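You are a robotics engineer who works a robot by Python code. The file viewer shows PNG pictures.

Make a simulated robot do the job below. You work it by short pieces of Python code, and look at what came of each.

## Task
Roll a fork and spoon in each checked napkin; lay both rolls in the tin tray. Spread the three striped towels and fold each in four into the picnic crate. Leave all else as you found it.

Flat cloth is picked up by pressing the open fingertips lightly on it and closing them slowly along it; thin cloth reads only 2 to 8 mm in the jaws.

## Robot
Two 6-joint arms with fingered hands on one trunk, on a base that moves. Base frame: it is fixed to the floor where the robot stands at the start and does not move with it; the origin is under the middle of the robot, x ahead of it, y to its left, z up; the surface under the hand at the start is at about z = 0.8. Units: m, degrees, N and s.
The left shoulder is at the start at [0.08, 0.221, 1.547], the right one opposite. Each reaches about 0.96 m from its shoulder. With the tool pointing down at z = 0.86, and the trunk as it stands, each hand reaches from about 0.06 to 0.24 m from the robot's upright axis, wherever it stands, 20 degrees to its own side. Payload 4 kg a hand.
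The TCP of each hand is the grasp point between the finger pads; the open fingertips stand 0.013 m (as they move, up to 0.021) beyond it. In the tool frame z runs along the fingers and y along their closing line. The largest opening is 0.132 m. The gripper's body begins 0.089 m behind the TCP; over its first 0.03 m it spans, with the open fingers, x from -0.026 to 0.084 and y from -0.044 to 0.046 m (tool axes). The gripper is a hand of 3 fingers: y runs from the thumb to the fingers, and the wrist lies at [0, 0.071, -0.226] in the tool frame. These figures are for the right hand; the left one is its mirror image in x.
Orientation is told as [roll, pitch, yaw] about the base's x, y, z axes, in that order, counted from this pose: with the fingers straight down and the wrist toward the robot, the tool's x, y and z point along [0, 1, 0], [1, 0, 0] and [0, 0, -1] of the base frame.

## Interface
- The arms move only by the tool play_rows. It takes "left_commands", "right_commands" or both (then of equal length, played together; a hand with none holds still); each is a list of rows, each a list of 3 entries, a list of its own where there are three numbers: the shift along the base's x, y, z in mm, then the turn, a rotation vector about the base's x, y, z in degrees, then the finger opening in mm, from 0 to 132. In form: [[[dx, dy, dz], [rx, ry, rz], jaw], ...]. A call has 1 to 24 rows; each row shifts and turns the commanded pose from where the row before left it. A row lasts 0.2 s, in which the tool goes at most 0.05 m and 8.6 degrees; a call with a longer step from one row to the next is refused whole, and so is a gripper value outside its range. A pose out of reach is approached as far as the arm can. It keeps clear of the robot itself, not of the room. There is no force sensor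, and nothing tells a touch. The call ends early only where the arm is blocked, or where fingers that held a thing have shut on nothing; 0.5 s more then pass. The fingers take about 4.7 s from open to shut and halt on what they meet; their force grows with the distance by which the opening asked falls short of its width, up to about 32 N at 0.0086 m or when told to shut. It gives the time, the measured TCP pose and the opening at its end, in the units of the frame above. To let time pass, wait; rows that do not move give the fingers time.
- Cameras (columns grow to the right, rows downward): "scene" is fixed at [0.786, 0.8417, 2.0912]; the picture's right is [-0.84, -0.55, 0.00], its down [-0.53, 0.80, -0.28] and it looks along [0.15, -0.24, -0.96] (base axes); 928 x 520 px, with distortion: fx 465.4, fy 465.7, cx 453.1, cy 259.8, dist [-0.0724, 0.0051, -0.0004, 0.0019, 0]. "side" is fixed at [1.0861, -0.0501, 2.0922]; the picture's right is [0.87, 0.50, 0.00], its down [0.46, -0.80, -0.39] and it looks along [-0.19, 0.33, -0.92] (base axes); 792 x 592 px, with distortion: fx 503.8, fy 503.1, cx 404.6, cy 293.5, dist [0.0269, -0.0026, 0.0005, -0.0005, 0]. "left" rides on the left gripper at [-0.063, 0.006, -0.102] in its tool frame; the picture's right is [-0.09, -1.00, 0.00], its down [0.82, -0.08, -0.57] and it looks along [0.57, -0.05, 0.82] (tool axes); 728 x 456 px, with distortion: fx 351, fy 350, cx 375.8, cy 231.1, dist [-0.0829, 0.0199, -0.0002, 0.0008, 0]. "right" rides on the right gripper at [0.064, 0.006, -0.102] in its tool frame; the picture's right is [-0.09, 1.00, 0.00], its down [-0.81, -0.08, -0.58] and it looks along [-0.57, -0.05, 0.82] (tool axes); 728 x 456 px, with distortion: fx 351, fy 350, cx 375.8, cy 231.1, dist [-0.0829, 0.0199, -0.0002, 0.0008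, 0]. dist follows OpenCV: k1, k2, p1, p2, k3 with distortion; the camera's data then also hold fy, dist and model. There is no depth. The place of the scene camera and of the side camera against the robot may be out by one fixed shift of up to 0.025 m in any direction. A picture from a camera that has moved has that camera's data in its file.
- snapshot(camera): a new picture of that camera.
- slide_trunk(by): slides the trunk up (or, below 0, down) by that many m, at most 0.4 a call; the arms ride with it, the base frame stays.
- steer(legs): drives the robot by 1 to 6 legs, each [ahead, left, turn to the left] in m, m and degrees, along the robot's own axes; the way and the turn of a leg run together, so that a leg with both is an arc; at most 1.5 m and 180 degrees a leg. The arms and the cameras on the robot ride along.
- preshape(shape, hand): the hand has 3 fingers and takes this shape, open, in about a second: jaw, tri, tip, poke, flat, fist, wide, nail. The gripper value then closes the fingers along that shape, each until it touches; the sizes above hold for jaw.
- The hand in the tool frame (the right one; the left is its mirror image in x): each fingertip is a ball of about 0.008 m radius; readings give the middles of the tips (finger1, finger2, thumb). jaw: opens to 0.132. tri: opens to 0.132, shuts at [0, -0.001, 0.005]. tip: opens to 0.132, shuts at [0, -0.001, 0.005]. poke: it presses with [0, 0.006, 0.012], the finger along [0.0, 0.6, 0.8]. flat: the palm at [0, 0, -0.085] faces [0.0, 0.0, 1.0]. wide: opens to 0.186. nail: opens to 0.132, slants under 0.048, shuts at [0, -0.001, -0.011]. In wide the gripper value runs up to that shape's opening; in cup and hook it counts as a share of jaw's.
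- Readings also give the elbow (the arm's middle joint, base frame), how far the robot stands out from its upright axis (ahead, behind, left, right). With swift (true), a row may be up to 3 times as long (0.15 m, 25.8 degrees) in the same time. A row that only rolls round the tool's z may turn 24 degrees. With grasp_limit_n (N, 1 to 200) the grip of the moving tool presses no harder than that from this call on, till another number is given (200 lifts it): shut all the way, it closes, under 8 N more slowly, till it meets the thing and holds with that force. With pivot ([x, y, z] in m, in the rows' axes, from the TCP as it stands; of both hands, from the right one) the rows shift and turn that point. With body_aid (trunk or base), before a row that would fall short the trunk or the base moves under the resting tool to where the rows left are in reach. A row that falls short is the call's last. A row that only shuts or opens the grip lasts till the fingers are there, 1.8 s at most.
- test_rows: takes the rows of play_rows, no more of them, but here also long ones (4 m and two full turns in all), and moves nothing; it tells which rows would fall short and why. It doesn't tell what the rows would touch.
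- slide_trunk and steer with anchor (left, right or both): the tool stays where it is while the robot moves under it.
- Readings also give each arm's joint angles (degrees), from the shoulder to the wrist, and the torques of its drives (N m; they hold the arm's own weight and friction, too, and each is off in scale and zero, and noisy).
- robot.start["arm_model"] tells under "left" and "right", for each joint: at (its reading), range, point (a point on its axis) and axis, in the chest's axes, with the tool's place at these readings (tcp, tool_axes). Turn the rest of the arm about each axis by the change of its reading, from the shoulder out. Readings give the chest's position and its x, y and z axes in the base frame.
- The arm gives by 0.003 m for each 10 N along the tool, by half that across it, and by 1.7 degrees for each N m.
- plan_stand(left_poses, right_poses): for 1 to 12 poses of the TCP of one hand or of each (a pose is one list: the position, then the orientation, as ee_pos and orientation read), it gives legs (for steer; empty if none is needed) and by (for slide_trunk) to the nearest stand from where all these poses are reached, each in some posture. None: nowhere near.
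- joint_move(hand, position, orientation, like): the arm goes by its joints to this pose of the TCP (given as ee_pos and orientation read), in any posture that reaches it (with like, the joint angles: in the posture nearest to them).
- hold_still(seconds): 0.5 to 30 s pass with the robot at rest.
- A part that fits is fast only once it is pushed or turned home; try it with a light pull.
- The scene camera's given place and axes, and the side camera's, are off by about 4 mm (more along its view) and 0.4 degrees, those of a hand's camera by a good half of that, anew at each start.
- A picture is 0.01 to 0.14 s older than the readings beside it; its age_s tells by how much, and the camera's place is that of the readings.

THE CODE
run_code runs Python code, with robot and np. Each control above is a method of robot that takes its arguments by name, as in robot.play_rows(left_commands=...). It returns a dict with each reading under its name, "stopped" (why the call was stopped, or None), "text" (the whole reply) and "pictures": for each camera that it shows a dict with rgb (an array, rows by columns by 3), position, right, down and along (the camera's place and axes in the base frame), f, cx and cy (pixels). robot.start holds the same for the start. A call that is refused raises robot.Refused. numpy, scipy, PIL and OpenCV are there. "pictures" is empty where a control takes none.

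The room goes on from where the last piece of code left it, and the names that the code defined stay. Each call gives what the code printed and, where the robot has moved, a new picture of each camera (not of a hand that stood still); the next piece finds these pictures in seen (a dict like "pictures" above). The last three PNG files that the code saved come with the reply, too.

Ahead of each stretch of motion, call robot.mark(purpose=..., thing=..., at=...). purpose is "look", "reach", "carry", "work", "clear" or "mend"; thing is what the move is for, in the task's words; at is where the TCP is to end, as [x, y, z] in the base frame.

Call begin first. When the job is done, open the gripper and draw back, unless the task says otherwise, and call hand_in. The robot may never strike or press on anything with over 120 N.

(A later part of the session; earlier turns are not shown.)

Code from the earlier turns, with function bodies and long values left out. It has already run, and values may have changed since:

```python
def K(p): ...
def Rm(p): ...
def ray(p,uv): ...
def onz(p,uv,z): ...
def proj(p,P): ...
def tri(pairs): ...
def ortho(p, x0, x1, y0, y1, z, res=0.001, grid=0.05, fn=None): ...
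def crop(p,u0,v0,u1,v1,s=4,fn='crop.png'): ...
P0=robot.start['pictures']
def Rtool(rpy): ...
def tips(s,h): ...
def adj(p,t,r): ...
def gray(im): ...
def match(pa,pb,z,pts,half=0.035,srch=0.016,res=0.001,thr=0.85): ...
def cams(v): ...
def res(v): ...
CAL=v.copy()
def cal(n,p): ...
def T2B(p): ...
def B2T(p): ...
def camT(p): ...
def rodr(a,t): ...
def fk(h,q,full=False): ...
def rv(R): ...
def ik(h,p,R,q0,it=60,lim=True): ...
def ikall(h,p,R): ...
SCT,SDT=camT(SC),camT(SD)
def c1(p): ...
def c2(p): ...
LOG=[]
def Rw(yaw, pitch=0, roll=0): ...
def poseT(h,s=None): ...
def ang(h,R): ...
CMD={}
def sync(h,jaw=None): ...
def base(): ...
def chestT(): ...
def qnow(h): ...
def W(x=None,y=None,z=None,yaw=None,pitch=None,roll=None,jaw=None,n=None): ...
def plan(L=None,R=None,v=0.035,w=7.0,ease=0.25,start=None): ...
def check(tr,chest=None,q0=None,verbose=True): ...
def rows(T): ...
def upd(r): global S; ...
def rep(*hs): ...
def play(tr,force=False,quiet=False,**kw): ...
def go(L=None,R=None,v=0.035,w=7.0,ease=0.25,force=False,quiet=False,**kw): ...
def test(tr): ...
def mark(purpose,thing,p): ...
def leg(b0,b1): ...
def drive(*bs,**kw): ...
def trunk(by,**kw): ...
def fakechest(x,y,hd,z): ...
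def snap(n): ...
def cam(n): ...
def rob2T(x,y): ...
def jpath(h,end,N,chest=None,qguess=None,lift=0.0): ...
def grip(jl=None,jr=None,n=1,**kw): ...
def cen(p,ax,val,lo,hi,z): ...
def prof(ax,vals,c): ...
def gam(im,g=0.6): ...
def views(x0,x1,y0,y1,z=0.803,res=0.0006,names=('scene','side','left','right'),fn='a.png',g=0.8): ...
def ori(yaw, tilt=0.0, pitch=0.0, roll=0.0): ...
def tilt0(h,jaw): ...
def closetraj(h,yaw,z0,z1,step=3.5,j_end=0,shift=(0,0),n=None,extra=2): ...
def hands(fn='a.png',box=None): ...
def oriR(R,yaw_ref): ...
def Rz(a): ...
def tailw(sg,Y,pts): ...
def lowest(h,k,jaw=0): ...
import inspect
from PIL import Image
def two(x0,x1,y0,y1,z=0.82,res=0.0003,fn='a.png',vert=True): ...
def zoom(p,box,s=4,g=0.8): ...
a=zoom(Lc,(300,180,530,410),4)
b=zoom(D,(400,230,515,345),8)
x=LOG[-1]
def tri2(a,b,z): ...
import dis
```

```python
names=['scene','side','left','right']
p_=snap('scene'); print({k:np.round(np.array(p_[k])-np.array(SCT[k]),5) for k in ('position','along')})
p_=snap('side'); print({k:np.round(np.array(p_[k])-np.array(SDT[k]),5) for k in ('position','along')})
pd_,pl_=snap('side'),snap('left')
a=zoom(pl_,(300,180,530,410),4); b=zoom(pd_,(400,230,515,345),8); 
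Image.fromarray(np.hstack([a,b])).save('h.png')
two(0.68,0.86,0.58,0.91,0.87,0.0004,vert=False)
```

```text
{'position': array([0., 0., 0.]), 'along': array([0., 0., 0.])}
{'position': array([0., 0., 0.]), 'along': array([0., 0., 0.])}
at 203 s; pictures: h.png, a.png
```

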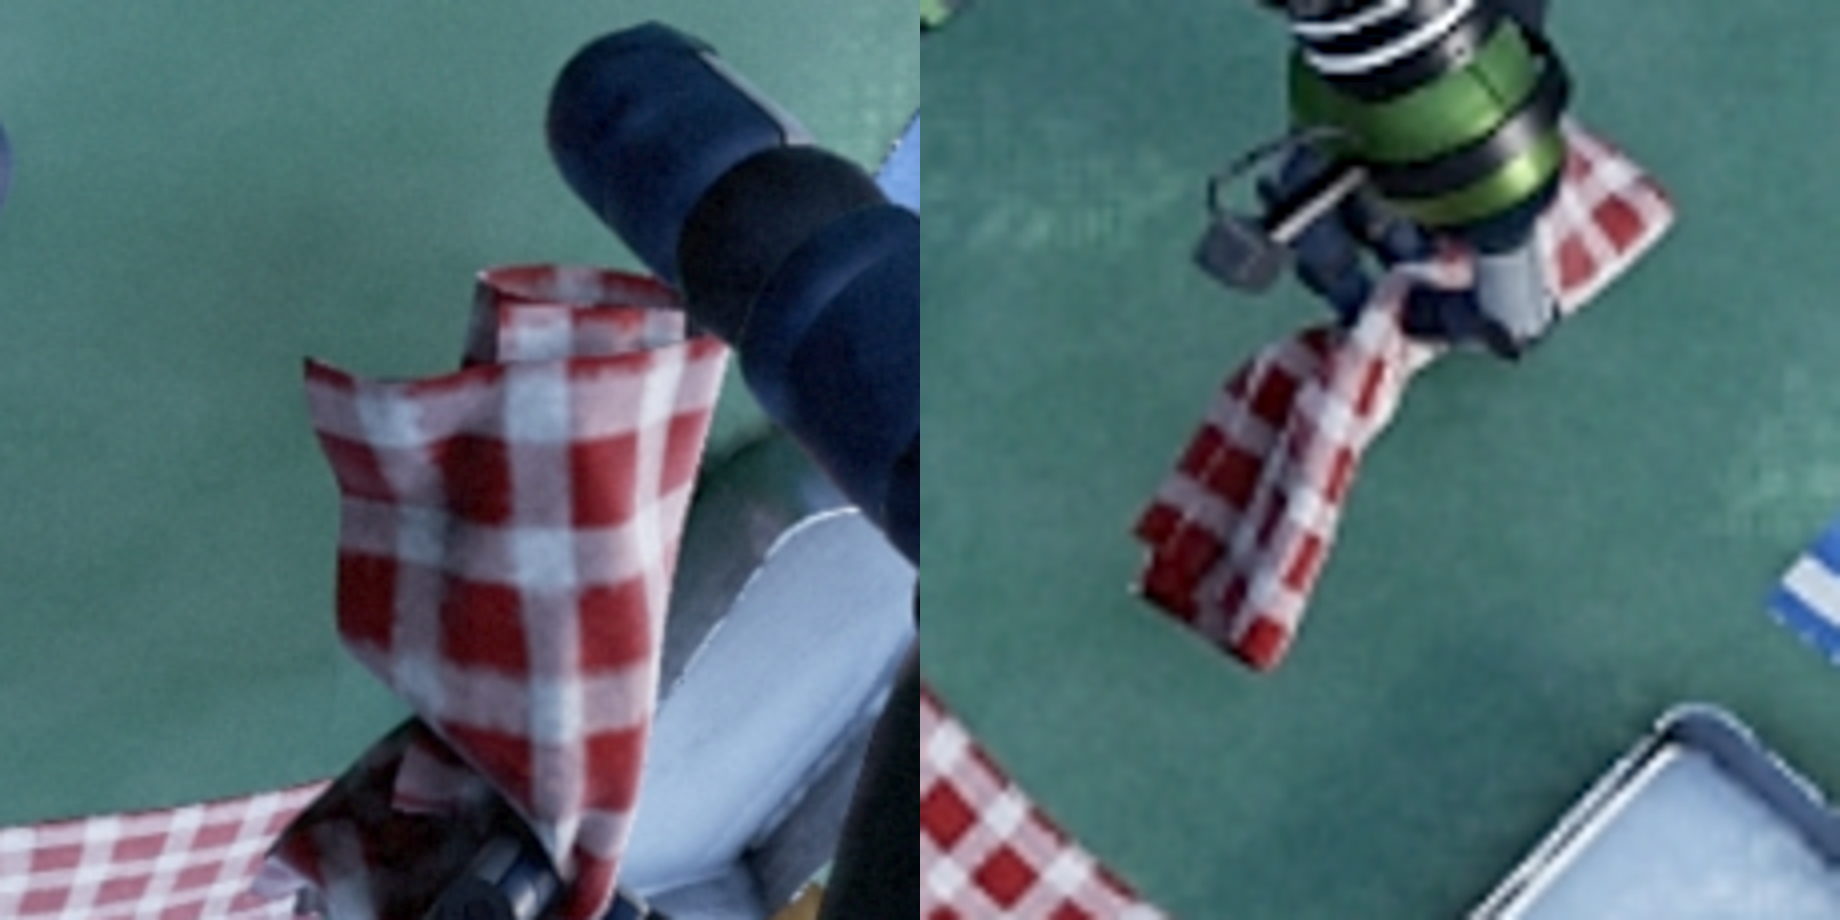

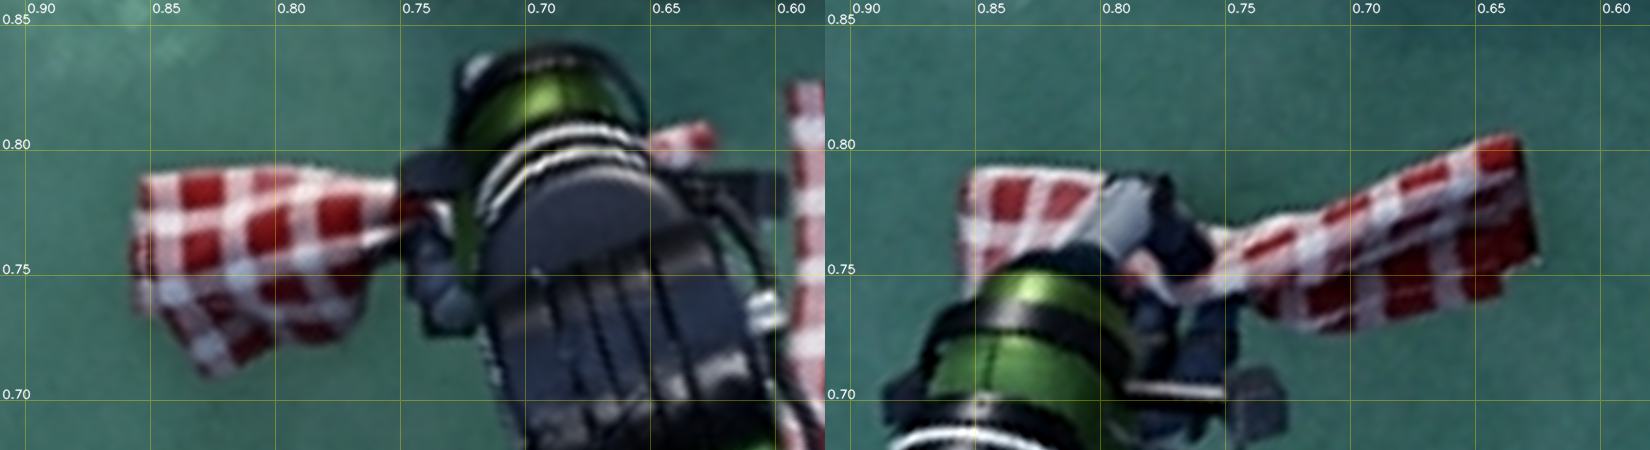

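```python
go(R=[W(0.86,0.66,0.935,177,-10,0,0),W(0.968,0.577,0.925,175,-14,0,0),W(0.980,0.571,0.878,175,-14,0,0)],v=0.024,ease=0.4)
rep()
two(0.88,1.12,0.39,0.76,0.82,0.00045,vert=False)
```

```text
right 17 rows err 0.0000 margin [79.0, 81.0, 46.0, 144.0, 40.0, 5.0] maxstep 4.0 end [-5.0, 35.0, 59.0, -10.0, -41.0, -166.0]
left T [0.6444, 0.9392, 0.9302] [-169.1, -19.8, -0.1] err mm [-0.6, -0.8, -1.8] grip 0.0491 tips [[-0.012, 0.0332, 0.0049], [0.0126, 0.0325, 0.0053], [0.0, -0.0331, 0.0042]] q [-12.0, -21.0, 135.0, -20.0, -58.0, -154.0] tau [1.63, 2.29, 0.26, 6.58, -0.05, 0.79, 0.1]
right T [0.9798, 0.57, 0.8776] [175.2, -13.7, -0.1] err mm [-0.2, -1.0, -0.4] grip 0.0078 tips [[0.0113, 0.0079, 0.0036], [-0.0119, 0.0084, 0.0028], [-0.0002, -0.0061, 0.0011]] q [-5.0, 34.0, 61.0, -10.0, -42.0, -166.0] tau [0.09, 10.79, 0.6, 10.05, -0.14, 0.86, -0.31]
base [0.1983, 0.7528, -0.4] chest z 1.3799 t 206.4
at 206 s; pictures: scene, right, side, a.png
```

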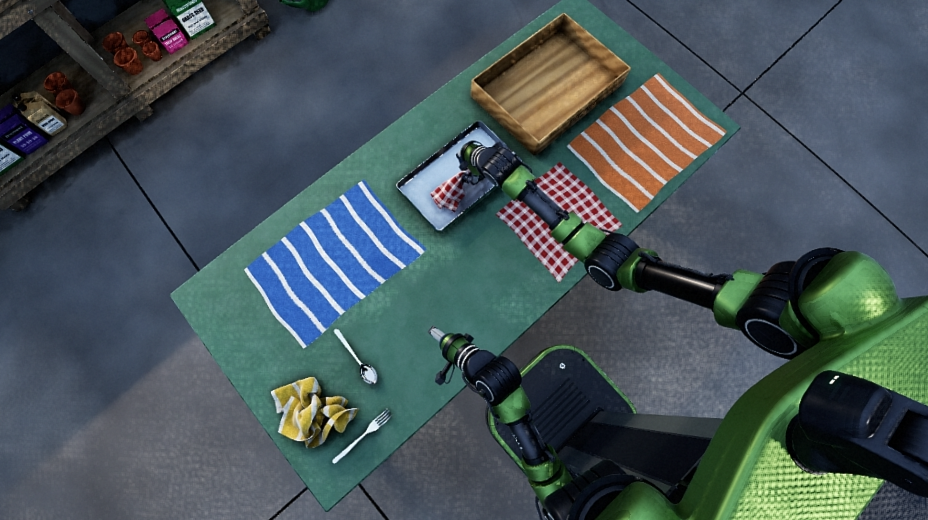

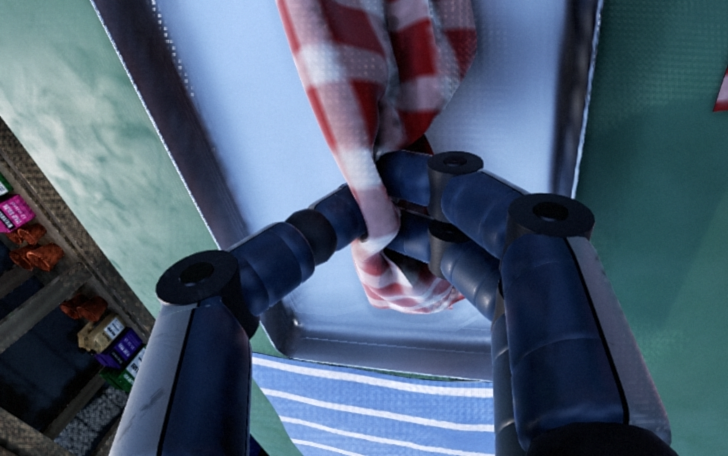

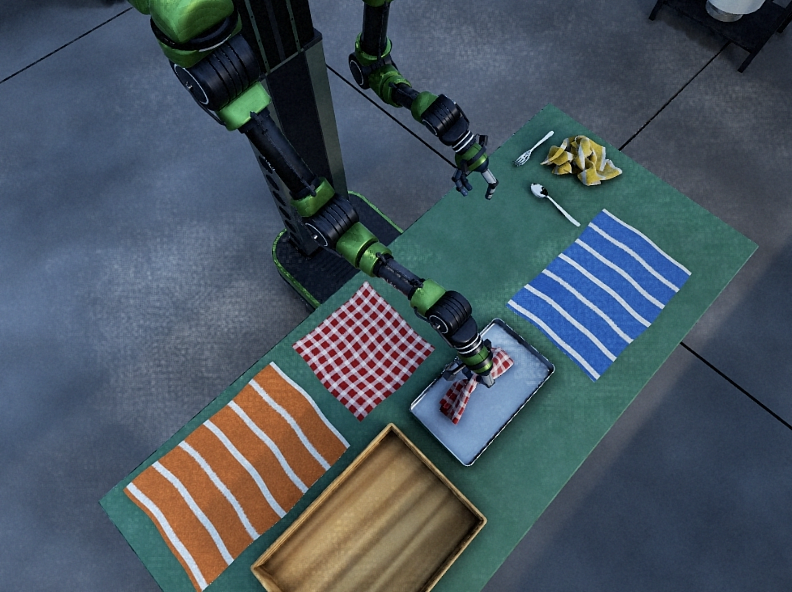

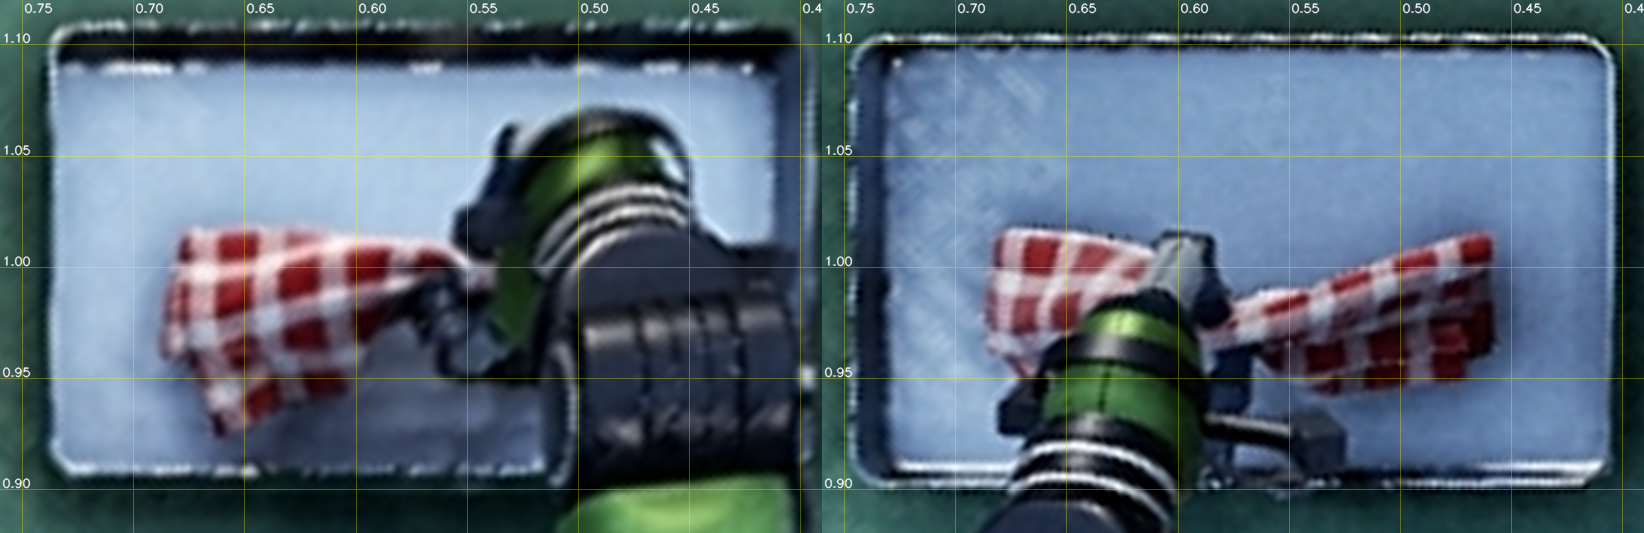

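```python
go(R=[W(0.971,0.571,0.868,175,-14,0,0,n=2),W(0.962,0.571,0.855,175,-14,0,0,n=2),W(0.959,0.571,0.837,175,-14,0,0,n=3)],quiet=True)
rep()
two(0.88,1.12,0.39,0.76,0.82,0.00045,vert=False)
```

```text
left T [0.6444, 0.9391, 0.9302] [-169.1, -19.8, -0.1] err mm [-0.6, -0.9, -1.8] grip 0.0491 tips [[-0.012, 0.0332, 0.0049], [0.0126, 0.0325, 0.0053], [0.0, -0.0331, 0.0042]] q [-12.0, -21.0, 135.0, -20.0, -58.0, -154.0] tau [1.4, 2.46, 0.29, 6.44, -0.07, 0.81, 0.17]
right T [0.9593, 0.5702, 0.8365] [175.1, -13.8, -0.1] err mm [0.3, -0.8, -0.5] grip 0.0078 tips [[0.0113, 0.0079, 0.0036], [-0.0119, 0.0084, 0.0028], [-0.0002, -0.0061, 0.0011]] q [-5.0, 30.0, 60.0, -11.0, -37.0, -165.0] tau [-1.78, 10.15, 1.28, 9.8, -0.07, 0.7, -0.3]
base [0.1983, 0.7528, -0.4] chest z 1.3799 t 208.4
at 209 s; pictures: scene, right, side, a.png
```

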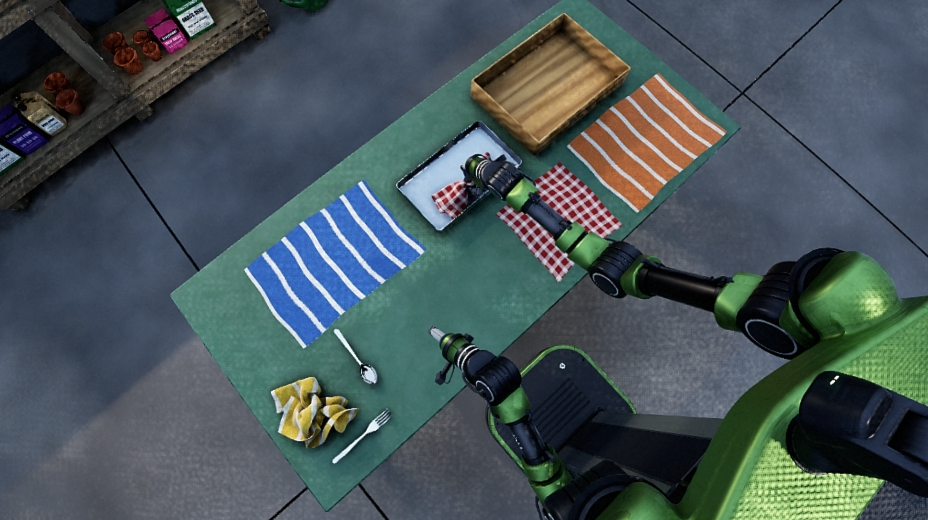

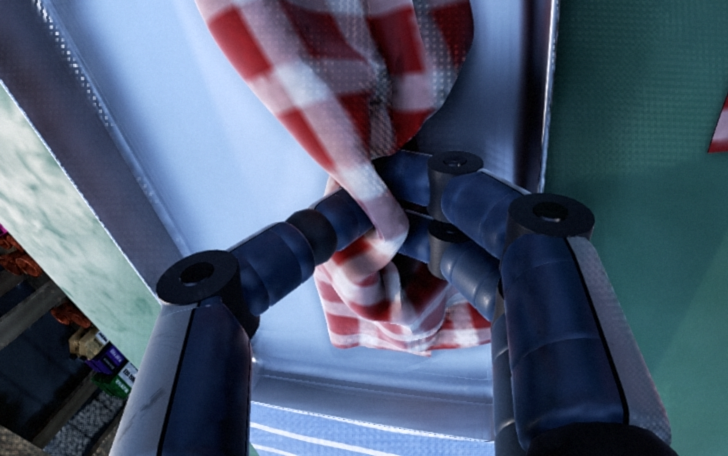

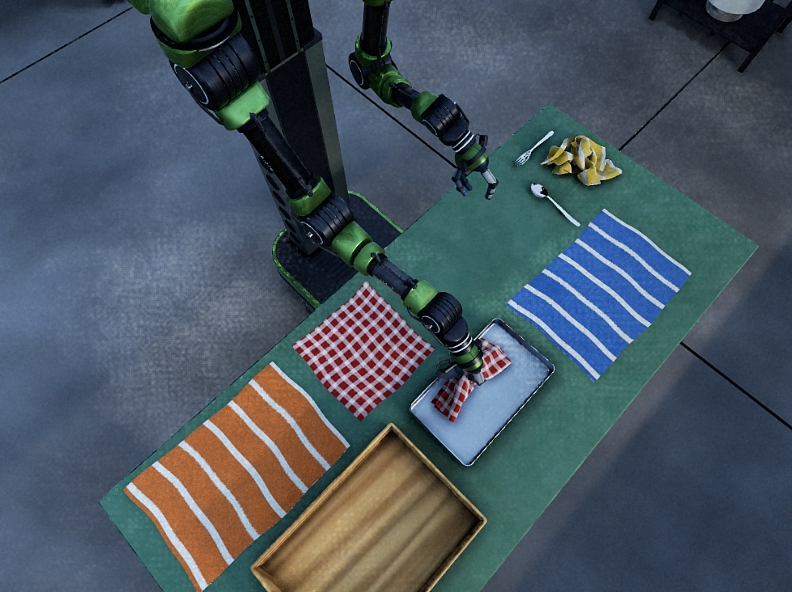

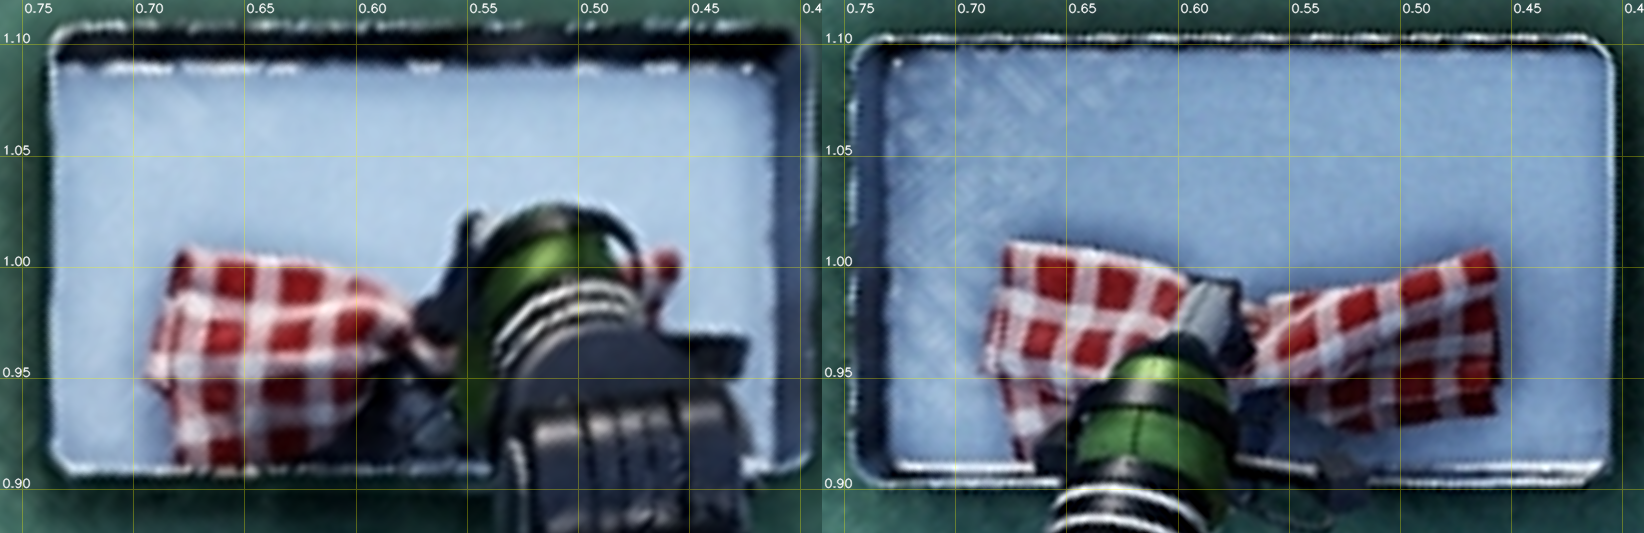

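```python
mark('clear','checked napkin roll',(0.90,0.60,0.93))
go(R=[W(0.961,0.571,0.838,175,-14,0,32,n=4),W(jaw=32,n=1),W(0.958,0.571,0.862,175,-14,0,40,n=2),W(0.925,0.585,0.915,174,-14,0,44,n=3)],quiet=True,ease=0.1)
rep()
two(0.88,1.12,0.39,0.76,0.82,0.00045,vert=False)
```

```text
left T [0.6442, 0.9392, 0.9303] [-169.1, -19.8, -0.1] err mm [-0.8, -0.8, -1.7] grip 0.0491 tips [[-0.012, 0.0332, 0.0049], [0.0126, 0.0325, 0.0053], [0.0, -0.0331, 0.0042]] q [-12.0, -21.0, 135.0, -20.0, -58.0, -154.0] tau [1.28, 3.0, 0.15, 6.16, -0.08, 0.88, 0.17]
right T [0.9252, 0.5843, 0.9149] [174.2, -14.0, -0.2] err mm [0.2, -0.7, -0.1] grip 0.0417 tips [[0.0118, 0.029, 0.0046], [-0.0126, 0.0294, 0.006], [0.0005, -0.0308, 0.0045]] q [-7.0, 25.0, 82.0, -11.0, -54.0, -165.0] tau [-1.18, 9.95, 0.84, 10.45, -0.02, 0.61, -0.56]
base [0.1983, 0.7528, -0.4] chest z 1.3799 t 212.2
at 212 s; pictures: scene, right, side, a.png
```

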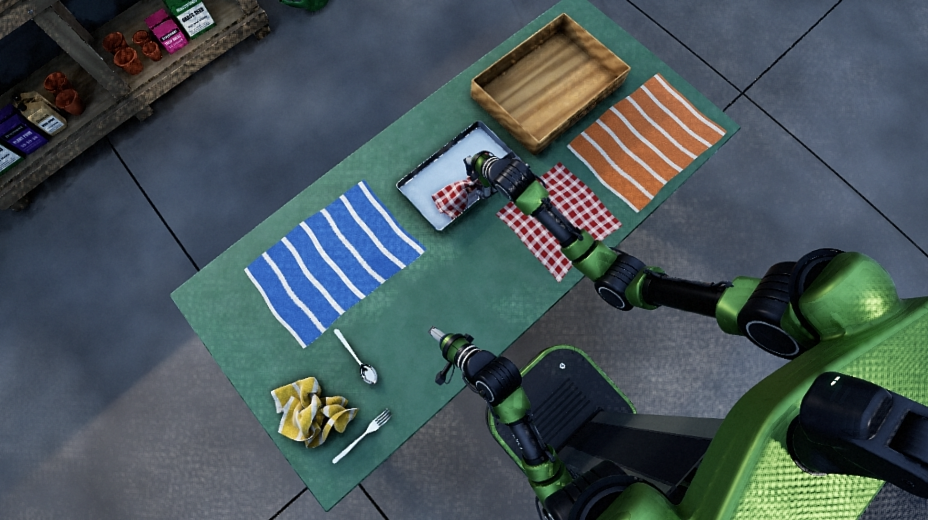

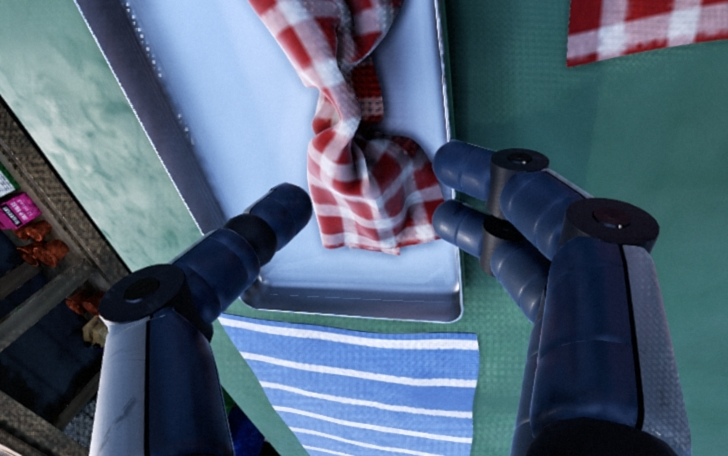

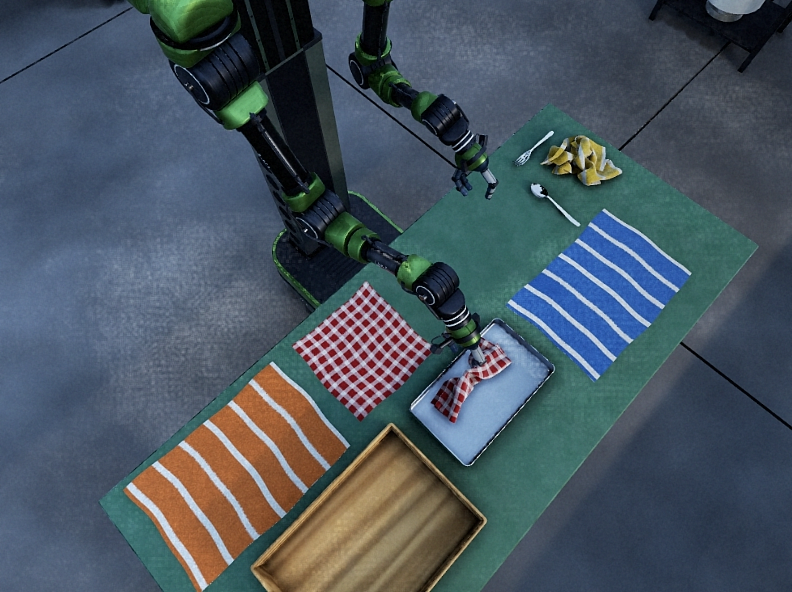

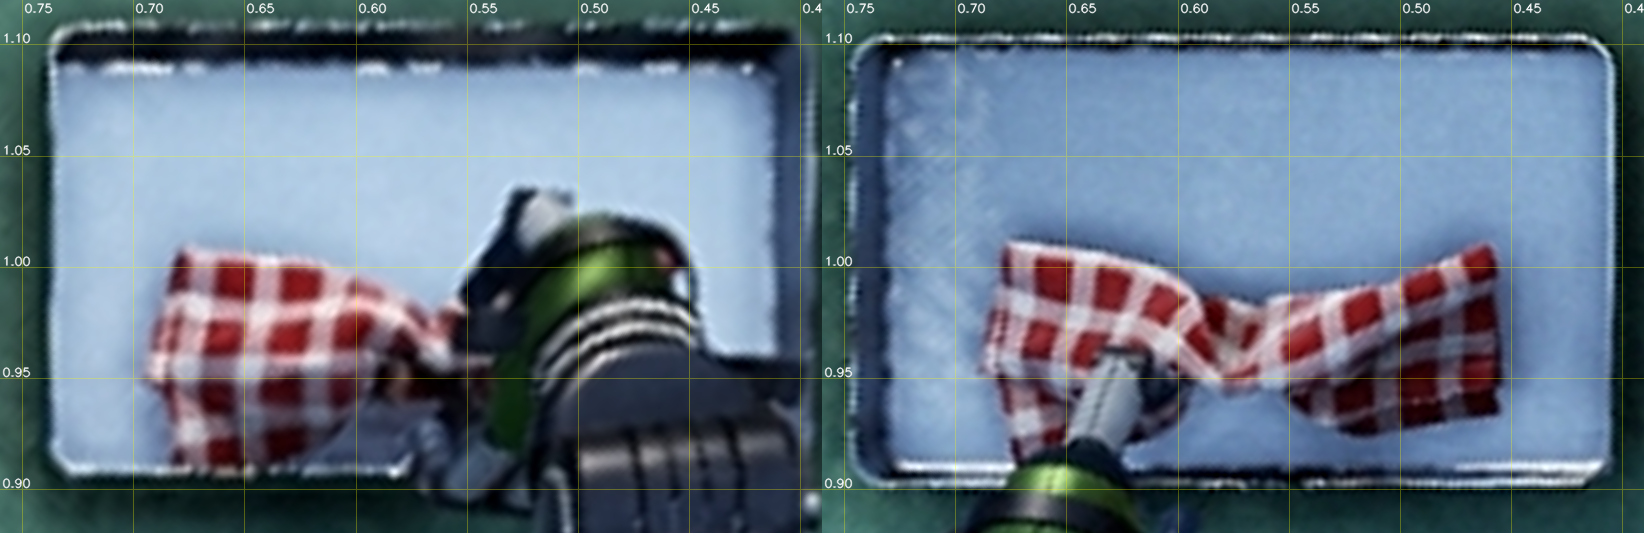

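```python
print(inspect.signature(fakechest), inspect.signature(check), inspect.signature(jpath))
two(0.58,0.92,1.08,1.44,0.81,0.00045,vert=False)
st={h:CMD[h].copy() for h in CMD}
for h in st: st[h][1]+=1.20-0.7528
L=[W(0.63,1.32,0.905,-175,-10,0,40),W(0.62,1.268,0.87,-180,0,0,32),W(0.619,1.263,0.815,-180,0,0,32)]
R=[W(0.85,1.09,0.91,135,-7,0,38),W(0.79,1.138,0.87,92,0,0,32),W(0.787,1.140,0.818,90,0,0,32)]
tr=plan(L,R,start=st)
check(tr,chest=fakechest(0.2,1.2,0,1.38));
```

```text
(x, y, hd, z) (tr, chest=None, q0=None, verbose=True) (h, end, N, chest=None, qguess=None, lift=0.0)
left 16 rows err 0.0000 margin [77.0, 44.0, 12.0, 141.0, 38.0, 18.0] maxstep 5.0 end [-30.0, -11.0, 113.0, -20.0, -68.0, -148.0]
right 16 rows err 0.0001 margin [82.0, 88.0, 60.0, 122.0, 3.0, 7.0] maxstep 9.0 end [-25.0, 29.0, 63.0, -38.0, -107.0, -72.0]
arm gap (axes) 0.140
at 212 s; pictures: a.png
```

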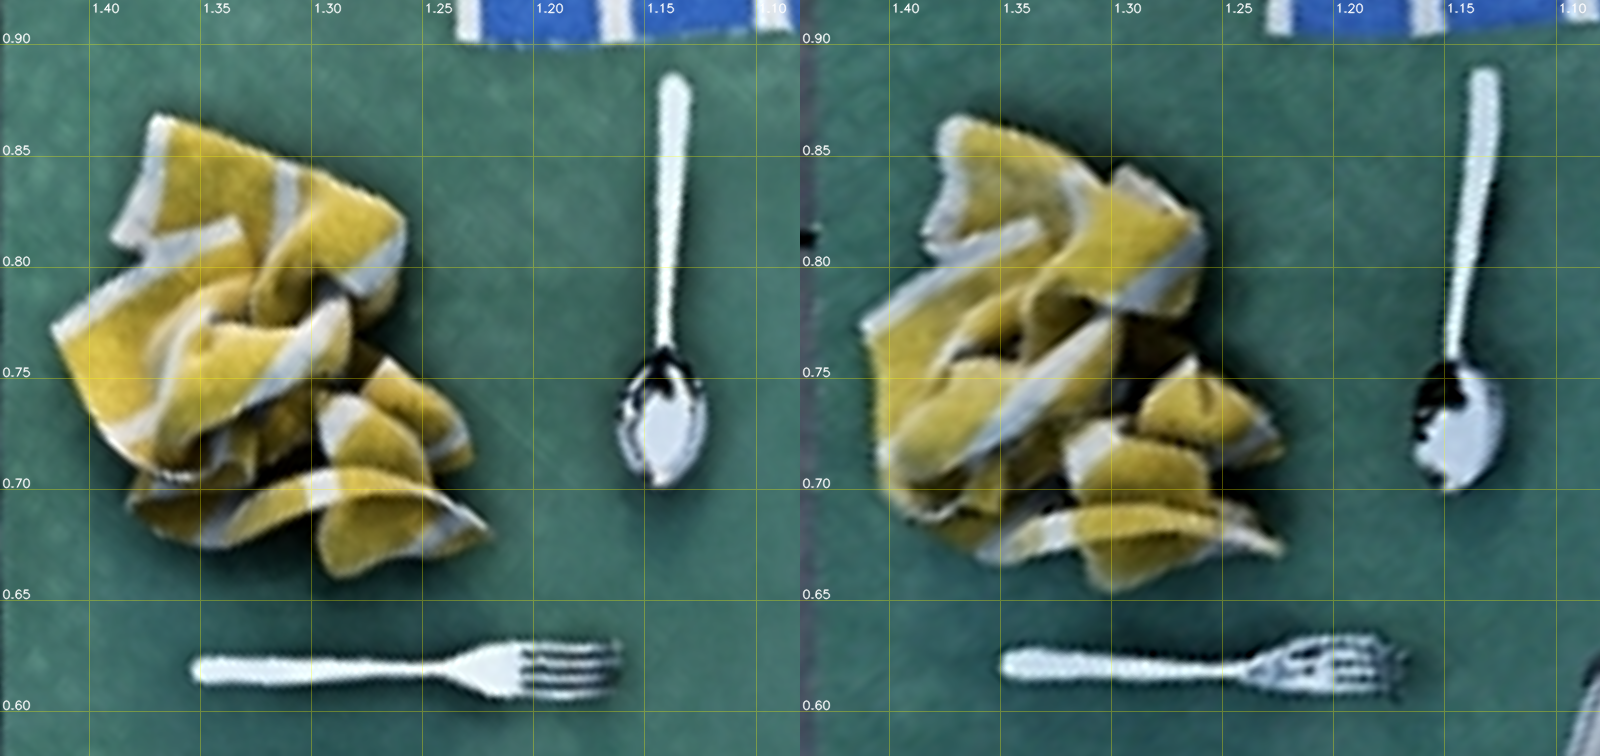

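```python
for bx,by in ((0.1983,1.20),(0.16,1.20),(0.16,1.24),(0.14,1.22),(0.16,1.16)):
    st={h:CMD[h].copy() for h in CMD}
    for h in st: st[h][1]+=by-0.7528; st[h][0]+=bx-0.1983
    L=[W(0.615,1.32,0.895,-175,-10,0,40),W(0.619,1.268,0.86,-180,0,0,32),W(0.619,1.263,0.815,-180,0,0,32)]
    R=[W(0.83,1.09,0.895,135,-7,0,38),W(0.79,1.138,0.86,92,0,0,32),W(0.787,1.141,0.818,89,0,0,32)]
    tr=plan(L,R,start=st); print(bx,by)
    check(tr,chest=fakechest(bx,by,0,1.38));
```

```text
0.1983 1.2
left 16 rows err 0.0000 margin [77.0, 45.0, 12.0, 140.0, 39.0, 18.0] maxstep 4.0 end [-30.0, -11.0, 113.0, -20.0, -68.0, -148.0]
right 16 rows err 0.0000 margin [82.0, 85.0, 57.0, 122.0, 4.0, 7.0] maxstep 9.0 end [-25.0, 29.0, 62.0, -37.0, -107.0, -71.0]
arm gap (axes) 0.142
0.16 1.2
left 16 rows err 0.0000 margin [80.0, 45.0, 12.0, 142.0, 40.0, 17.0] maxstep 4.0 end [-27.0, -5.0, 108.0, -18.0, -67.0, -151.0]
right 16 rows err 0.0000 margin [84.0, 87.0, 47.0, 123.0, 9.0, 7.0] maxstep 9.0 end [-23.0, 37.0, 49.0, -37.0, -102.0, -69.0]
arm gap (axes) 0.143
0.16 1.24
left 16 rows err 0.0001 margin [74.0, 45.0, 12.0, 137.0, 38.0, 18.0] maxstep 4.0 end [-33.0, -2.0, 105.0, -22.0, -69.0, -145.0]
right 16 rows err 0.0000 margin [88.0, 89.0, 53.0, 123.0, 9.0, 7.0] maxstep 8.0 end [-19.0, 34.0, 55.0, -38.0, -102.0, -73.0]
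arm gap (axes) 0.130
0.14 1.22
left 16 rows err 0.0001 margin [79.0, 45.0, 12.0, 141.0, 40.0, 18.0] maxstep 4.0 end [-28.0, -1.0, 103.0, -19.0, -67.0, -150.0]
right 16 rows err 0.0000 margin [86.0, 84.0, 42.0, 123.0, 12.0, 7.0] maxstep 8.0 end [-21.0, 40.0, 44.0, -37.0, -99.0, -69.0]
arm gap (axes) 0.137
0.16 1.16
left 16 rows err 0.0000 margin [86.0, 45.0, 12.0, 144.0, 42.0, 10.0] maxstep 4.0 end [-21.0, -8.0, 110.0, -15.0, -65.0, -157.0]
right 16 rows err 0.0000 margin [80.0, 82.0, 39.0, 123.0, 9.0, 7.0] maxstep 10.0 end [-27.0, 42.0, 41.0, -35.0, -101.0, -64.0]
arm gap (axes) 0.154
at 212 s; pictures: none, as the robot has not moved
```

```python
mark('reach','fork and spoon',(0.787,1.141,0.818))
drive((0.165,1.19,0))
L=[W(0.615,1.32,0.895,-175,-10,0,38),W(0.619,1.266,0.85,-180,0,0,28)]
R=[W(0.83,1.085,0.895,135,-7,0,36),W(0.787,1.141,0.855,89,0,0,28)]
go(L,R)
rep()
a=ortho(snap('right'),0.68,0.90,1.09,1.19,0.813,0.0003); b=ortho(snap('left'),0.57,0.67,1.15,1.37,0.809,0.0003)
Image.fromarray(a).save('a.png'); Image.fromarray(b).save('b.png')
```

```text
left 15 rows err 0.0000 margin [83.0, 46.0, 13.0, 144.0, 43.0, 15.0] maxstep 2.0 end [-24.0, -5.0, 113.0, -16.0, -72.0, -156.0]
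right 15 rows err 0.0001 margin [83.0, 86.0, 51.0, 123.0, 8.0, 7.0] maxstep 9.0 end [-24.0, 38.0, 53.0, -37.0, -107.0, -71.0]
arm gap (axes) 0.148
left T [0.6189, 1.2661, 0.8497] [-179.8, -0.1, 0.1] err mm [-0.1, 0.1, -0.3] grip 0.0293 tips [[-0.0115, 0.0215, 0.0056], [0.0111, 0.0228, 0.0043], [0.0003, -0.0228, 0.0043]] q [-25.0, -6.0, 114.0, -17.0, -72.0, -156.0] tau [1.02, 7.05, -0.39, 5.92, -0.1, 0.63, 0.15]
right T [0.7874, 1.1414, 0.8551] [89.0, 0.0, -0.4] err mm [0.4, 0.4, 0.1] grip 0.0265 tips [[0.0119, 0.0223, 0.0056], [-0.0122, 0.0222, 0.0063], [0.0004, -0.0229, 0.004]] q [-24.0, 37.0, 55.0, -38.0, -108.0, -71.0] tau [0.02, 10.58, 0.89, 8.62, -0.24, 0.07, -0.3]
base [0.1577, 1.1838, 0.2] chest z 1.3799 t 219.1
at 219 s; pictures: scene, right, left, side, a.png, b.png
```

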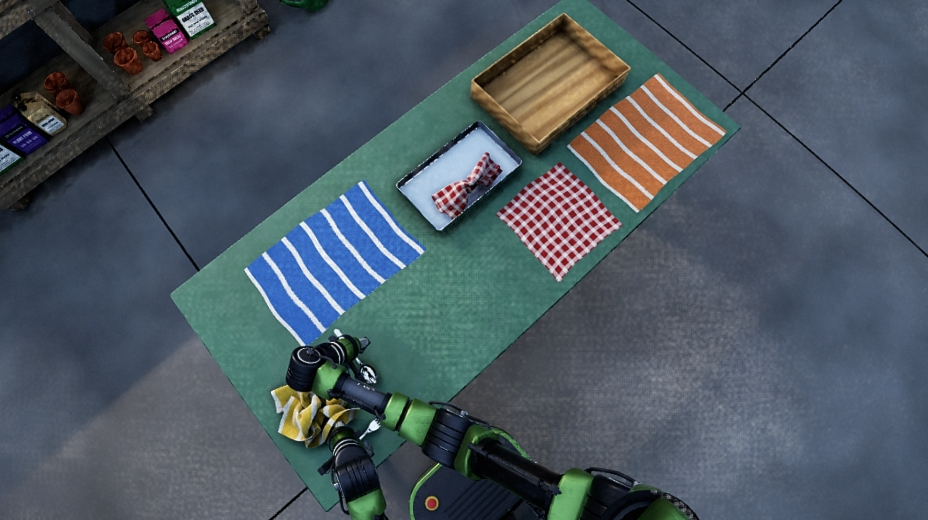

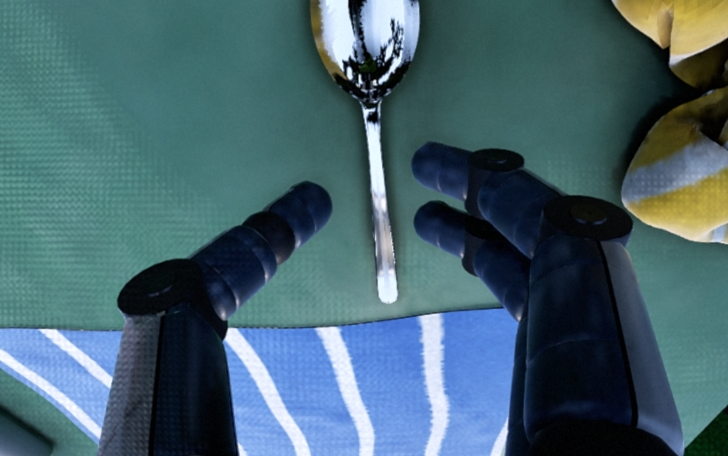

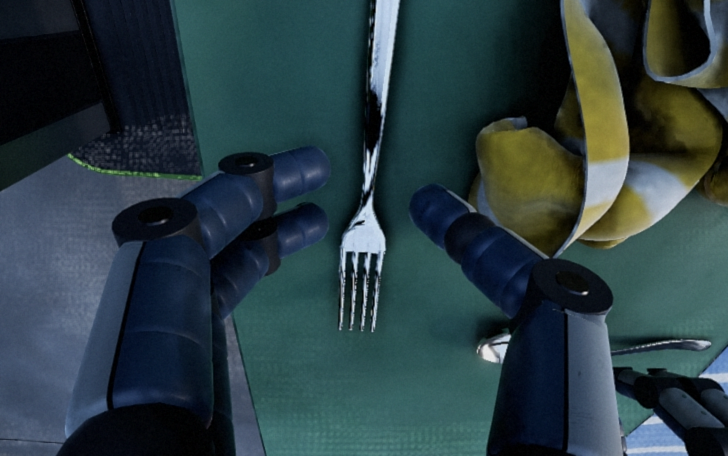

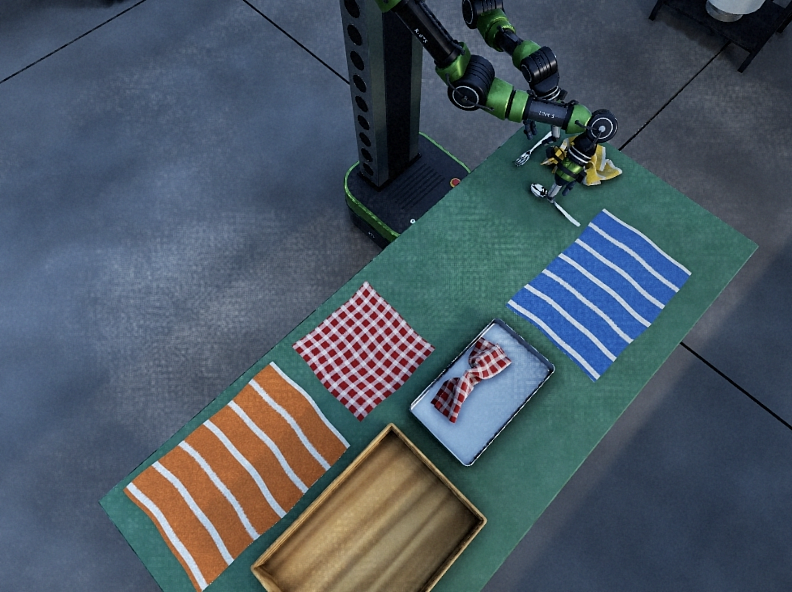

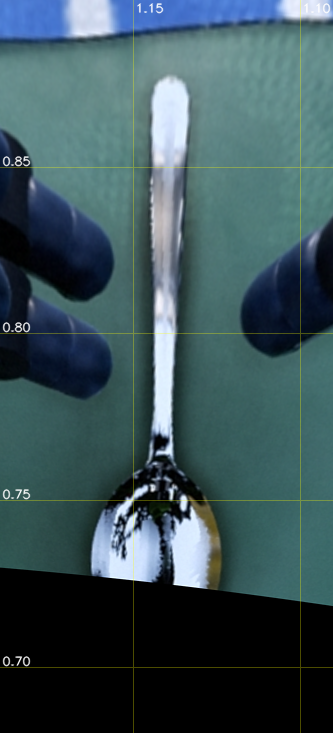

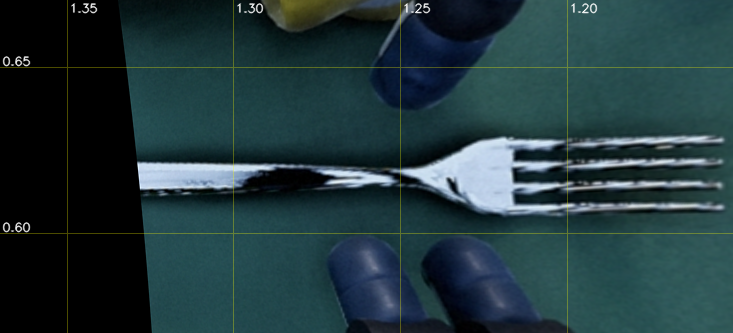

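```python
go(L=[W(0.617,1.263,0.824,-180,0,0,22,n=3),W(0.617,1.263,0.8138,-180,0,0,20,n=2)],R=[W(0.787,1.1405,0.828,89,0,0,22,n=3),W(0.787,1.1405,0.8178,89,0,0,20,n=2)],quiet=True)
rep()
grip(0,0,n=2,grasp_limit_n=5.5)
rep()
hands('b.png',(250,60,500,340))
mark('carry','fork and spoon',(0.67,0.44,0.82))
go(L=[W(z=0.822,n=2),W(z=0.838,n=2)],R=[W(z=0.826,n=2),W(z=0.842,n=2)],quiet=True)
rep()
hands('h.png')
```

```text
left T [0.6169, 1.2629, 0.8142] [-180.2, -0.0, 0.1] err mm [-0.1, -0.1, 0.4] grip 0.0222 tips [[-0.0121, 0.018, 0.0052], [0.0118, 0.0178, 0.005], [0.0001, -0.0201, 0.0042]] q [-25.0, -7.0, 109.0, -17.0, -66.0, -154.0] tau [0.59, 7.23, 0.16, 5.83, -0.17, 0.64, 0.14]
right T [0.7867, 1.141, 0.8179] [89.1, 0.1, -0.3] err mm [-0.3, 0.5, 0.1] grip 0.0211 tips [[0.0108, 0.0178, 0.0049], [-0.0124, 0.0177, 0.005], [-0.0004, -0.0187, 0.0041]] q [-24.0, 38.0, 47.0, -37.0, -103.0, -67.0] tau [-0.89, 10.04, 1.02, 9.25, -0.27, 0.18, -0.28]
base [0.1577, 1.1838, 0.2] chest z 1.3799 t 220.6
left T [0.617, 1.2626, 0.8143] [-180.2, -0.0, 0.1] err mm [0.0, -0.4, 0.5] grip 0.0043 tips [[-0.0124, 0.0101, 0.0044], [0.0113, 0.008, 0.0052], [-0.0003, -0.011, 0.0049]] q [-25.0, -7.0, 109.0, -17.0, -66.0, -154.0] tau [1.37, 6.27, 0.08, 5.66, -0.2, 0.56, 0.18]
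right T [0.7872, 1.1407, 0.8179] [89.1, 0.1, -0.3] err mm [0.2, 0.2, 0.1] grip 0.0043 tips [[0.0114, 0.0089, 0.0056], [-0.0113, 0.0096, 0.0046], [-0.0003, -0.0112, 0.0041]] q [-24.0, 38.0, 47.0, -37.0, -103.0, -67.0] tau [-0.52, 9.93, 1.5, 8.72, -0.22, 0.12, -0.32]
base [0.1577, 1.1838, 0.2] chest z 1.3799 t 222.7
left T [0.6171, 1.2628, 0.8379] [-180.2, -0.0, 0.1] err mm [0.1, -0.2, -0.1] grip 0.0043 tips [[-0.0124, 0.0101, 0.0044], [0.0119, 0.0069, 0.0058], [-0.0003, -0.011, 0.0049]] q [-25.0, -6.0, 113.0, -17.0, -70.0, -155.0] tau [1.17, 7.11, -0.02, 7.35, -0.12, 0.6, 0.11]
right T [0.7872, 1.1405, 0.8423] [89.1, 0.1, -0.3] err mm [0.2, 0.0, 0.3] grip 0.0043 tips [[0.0114, 0.0089, 0.0056], [-0.0113, 0.0096, 0.0046], [-0.0003, -0.0112, 0.0041]] q [-24.0, 37.0, 53.0, -38.0, -106.0, -70.0] tau [-0.74, 10.24, 1.48, 8.5, -0.37, 0.02, -0.49]
base [0.1577, 1.1838, 0.2] chest z 1.3799 t 224.2
at 224 s; pictures: scene, right, left, side, b.png, h.png
```

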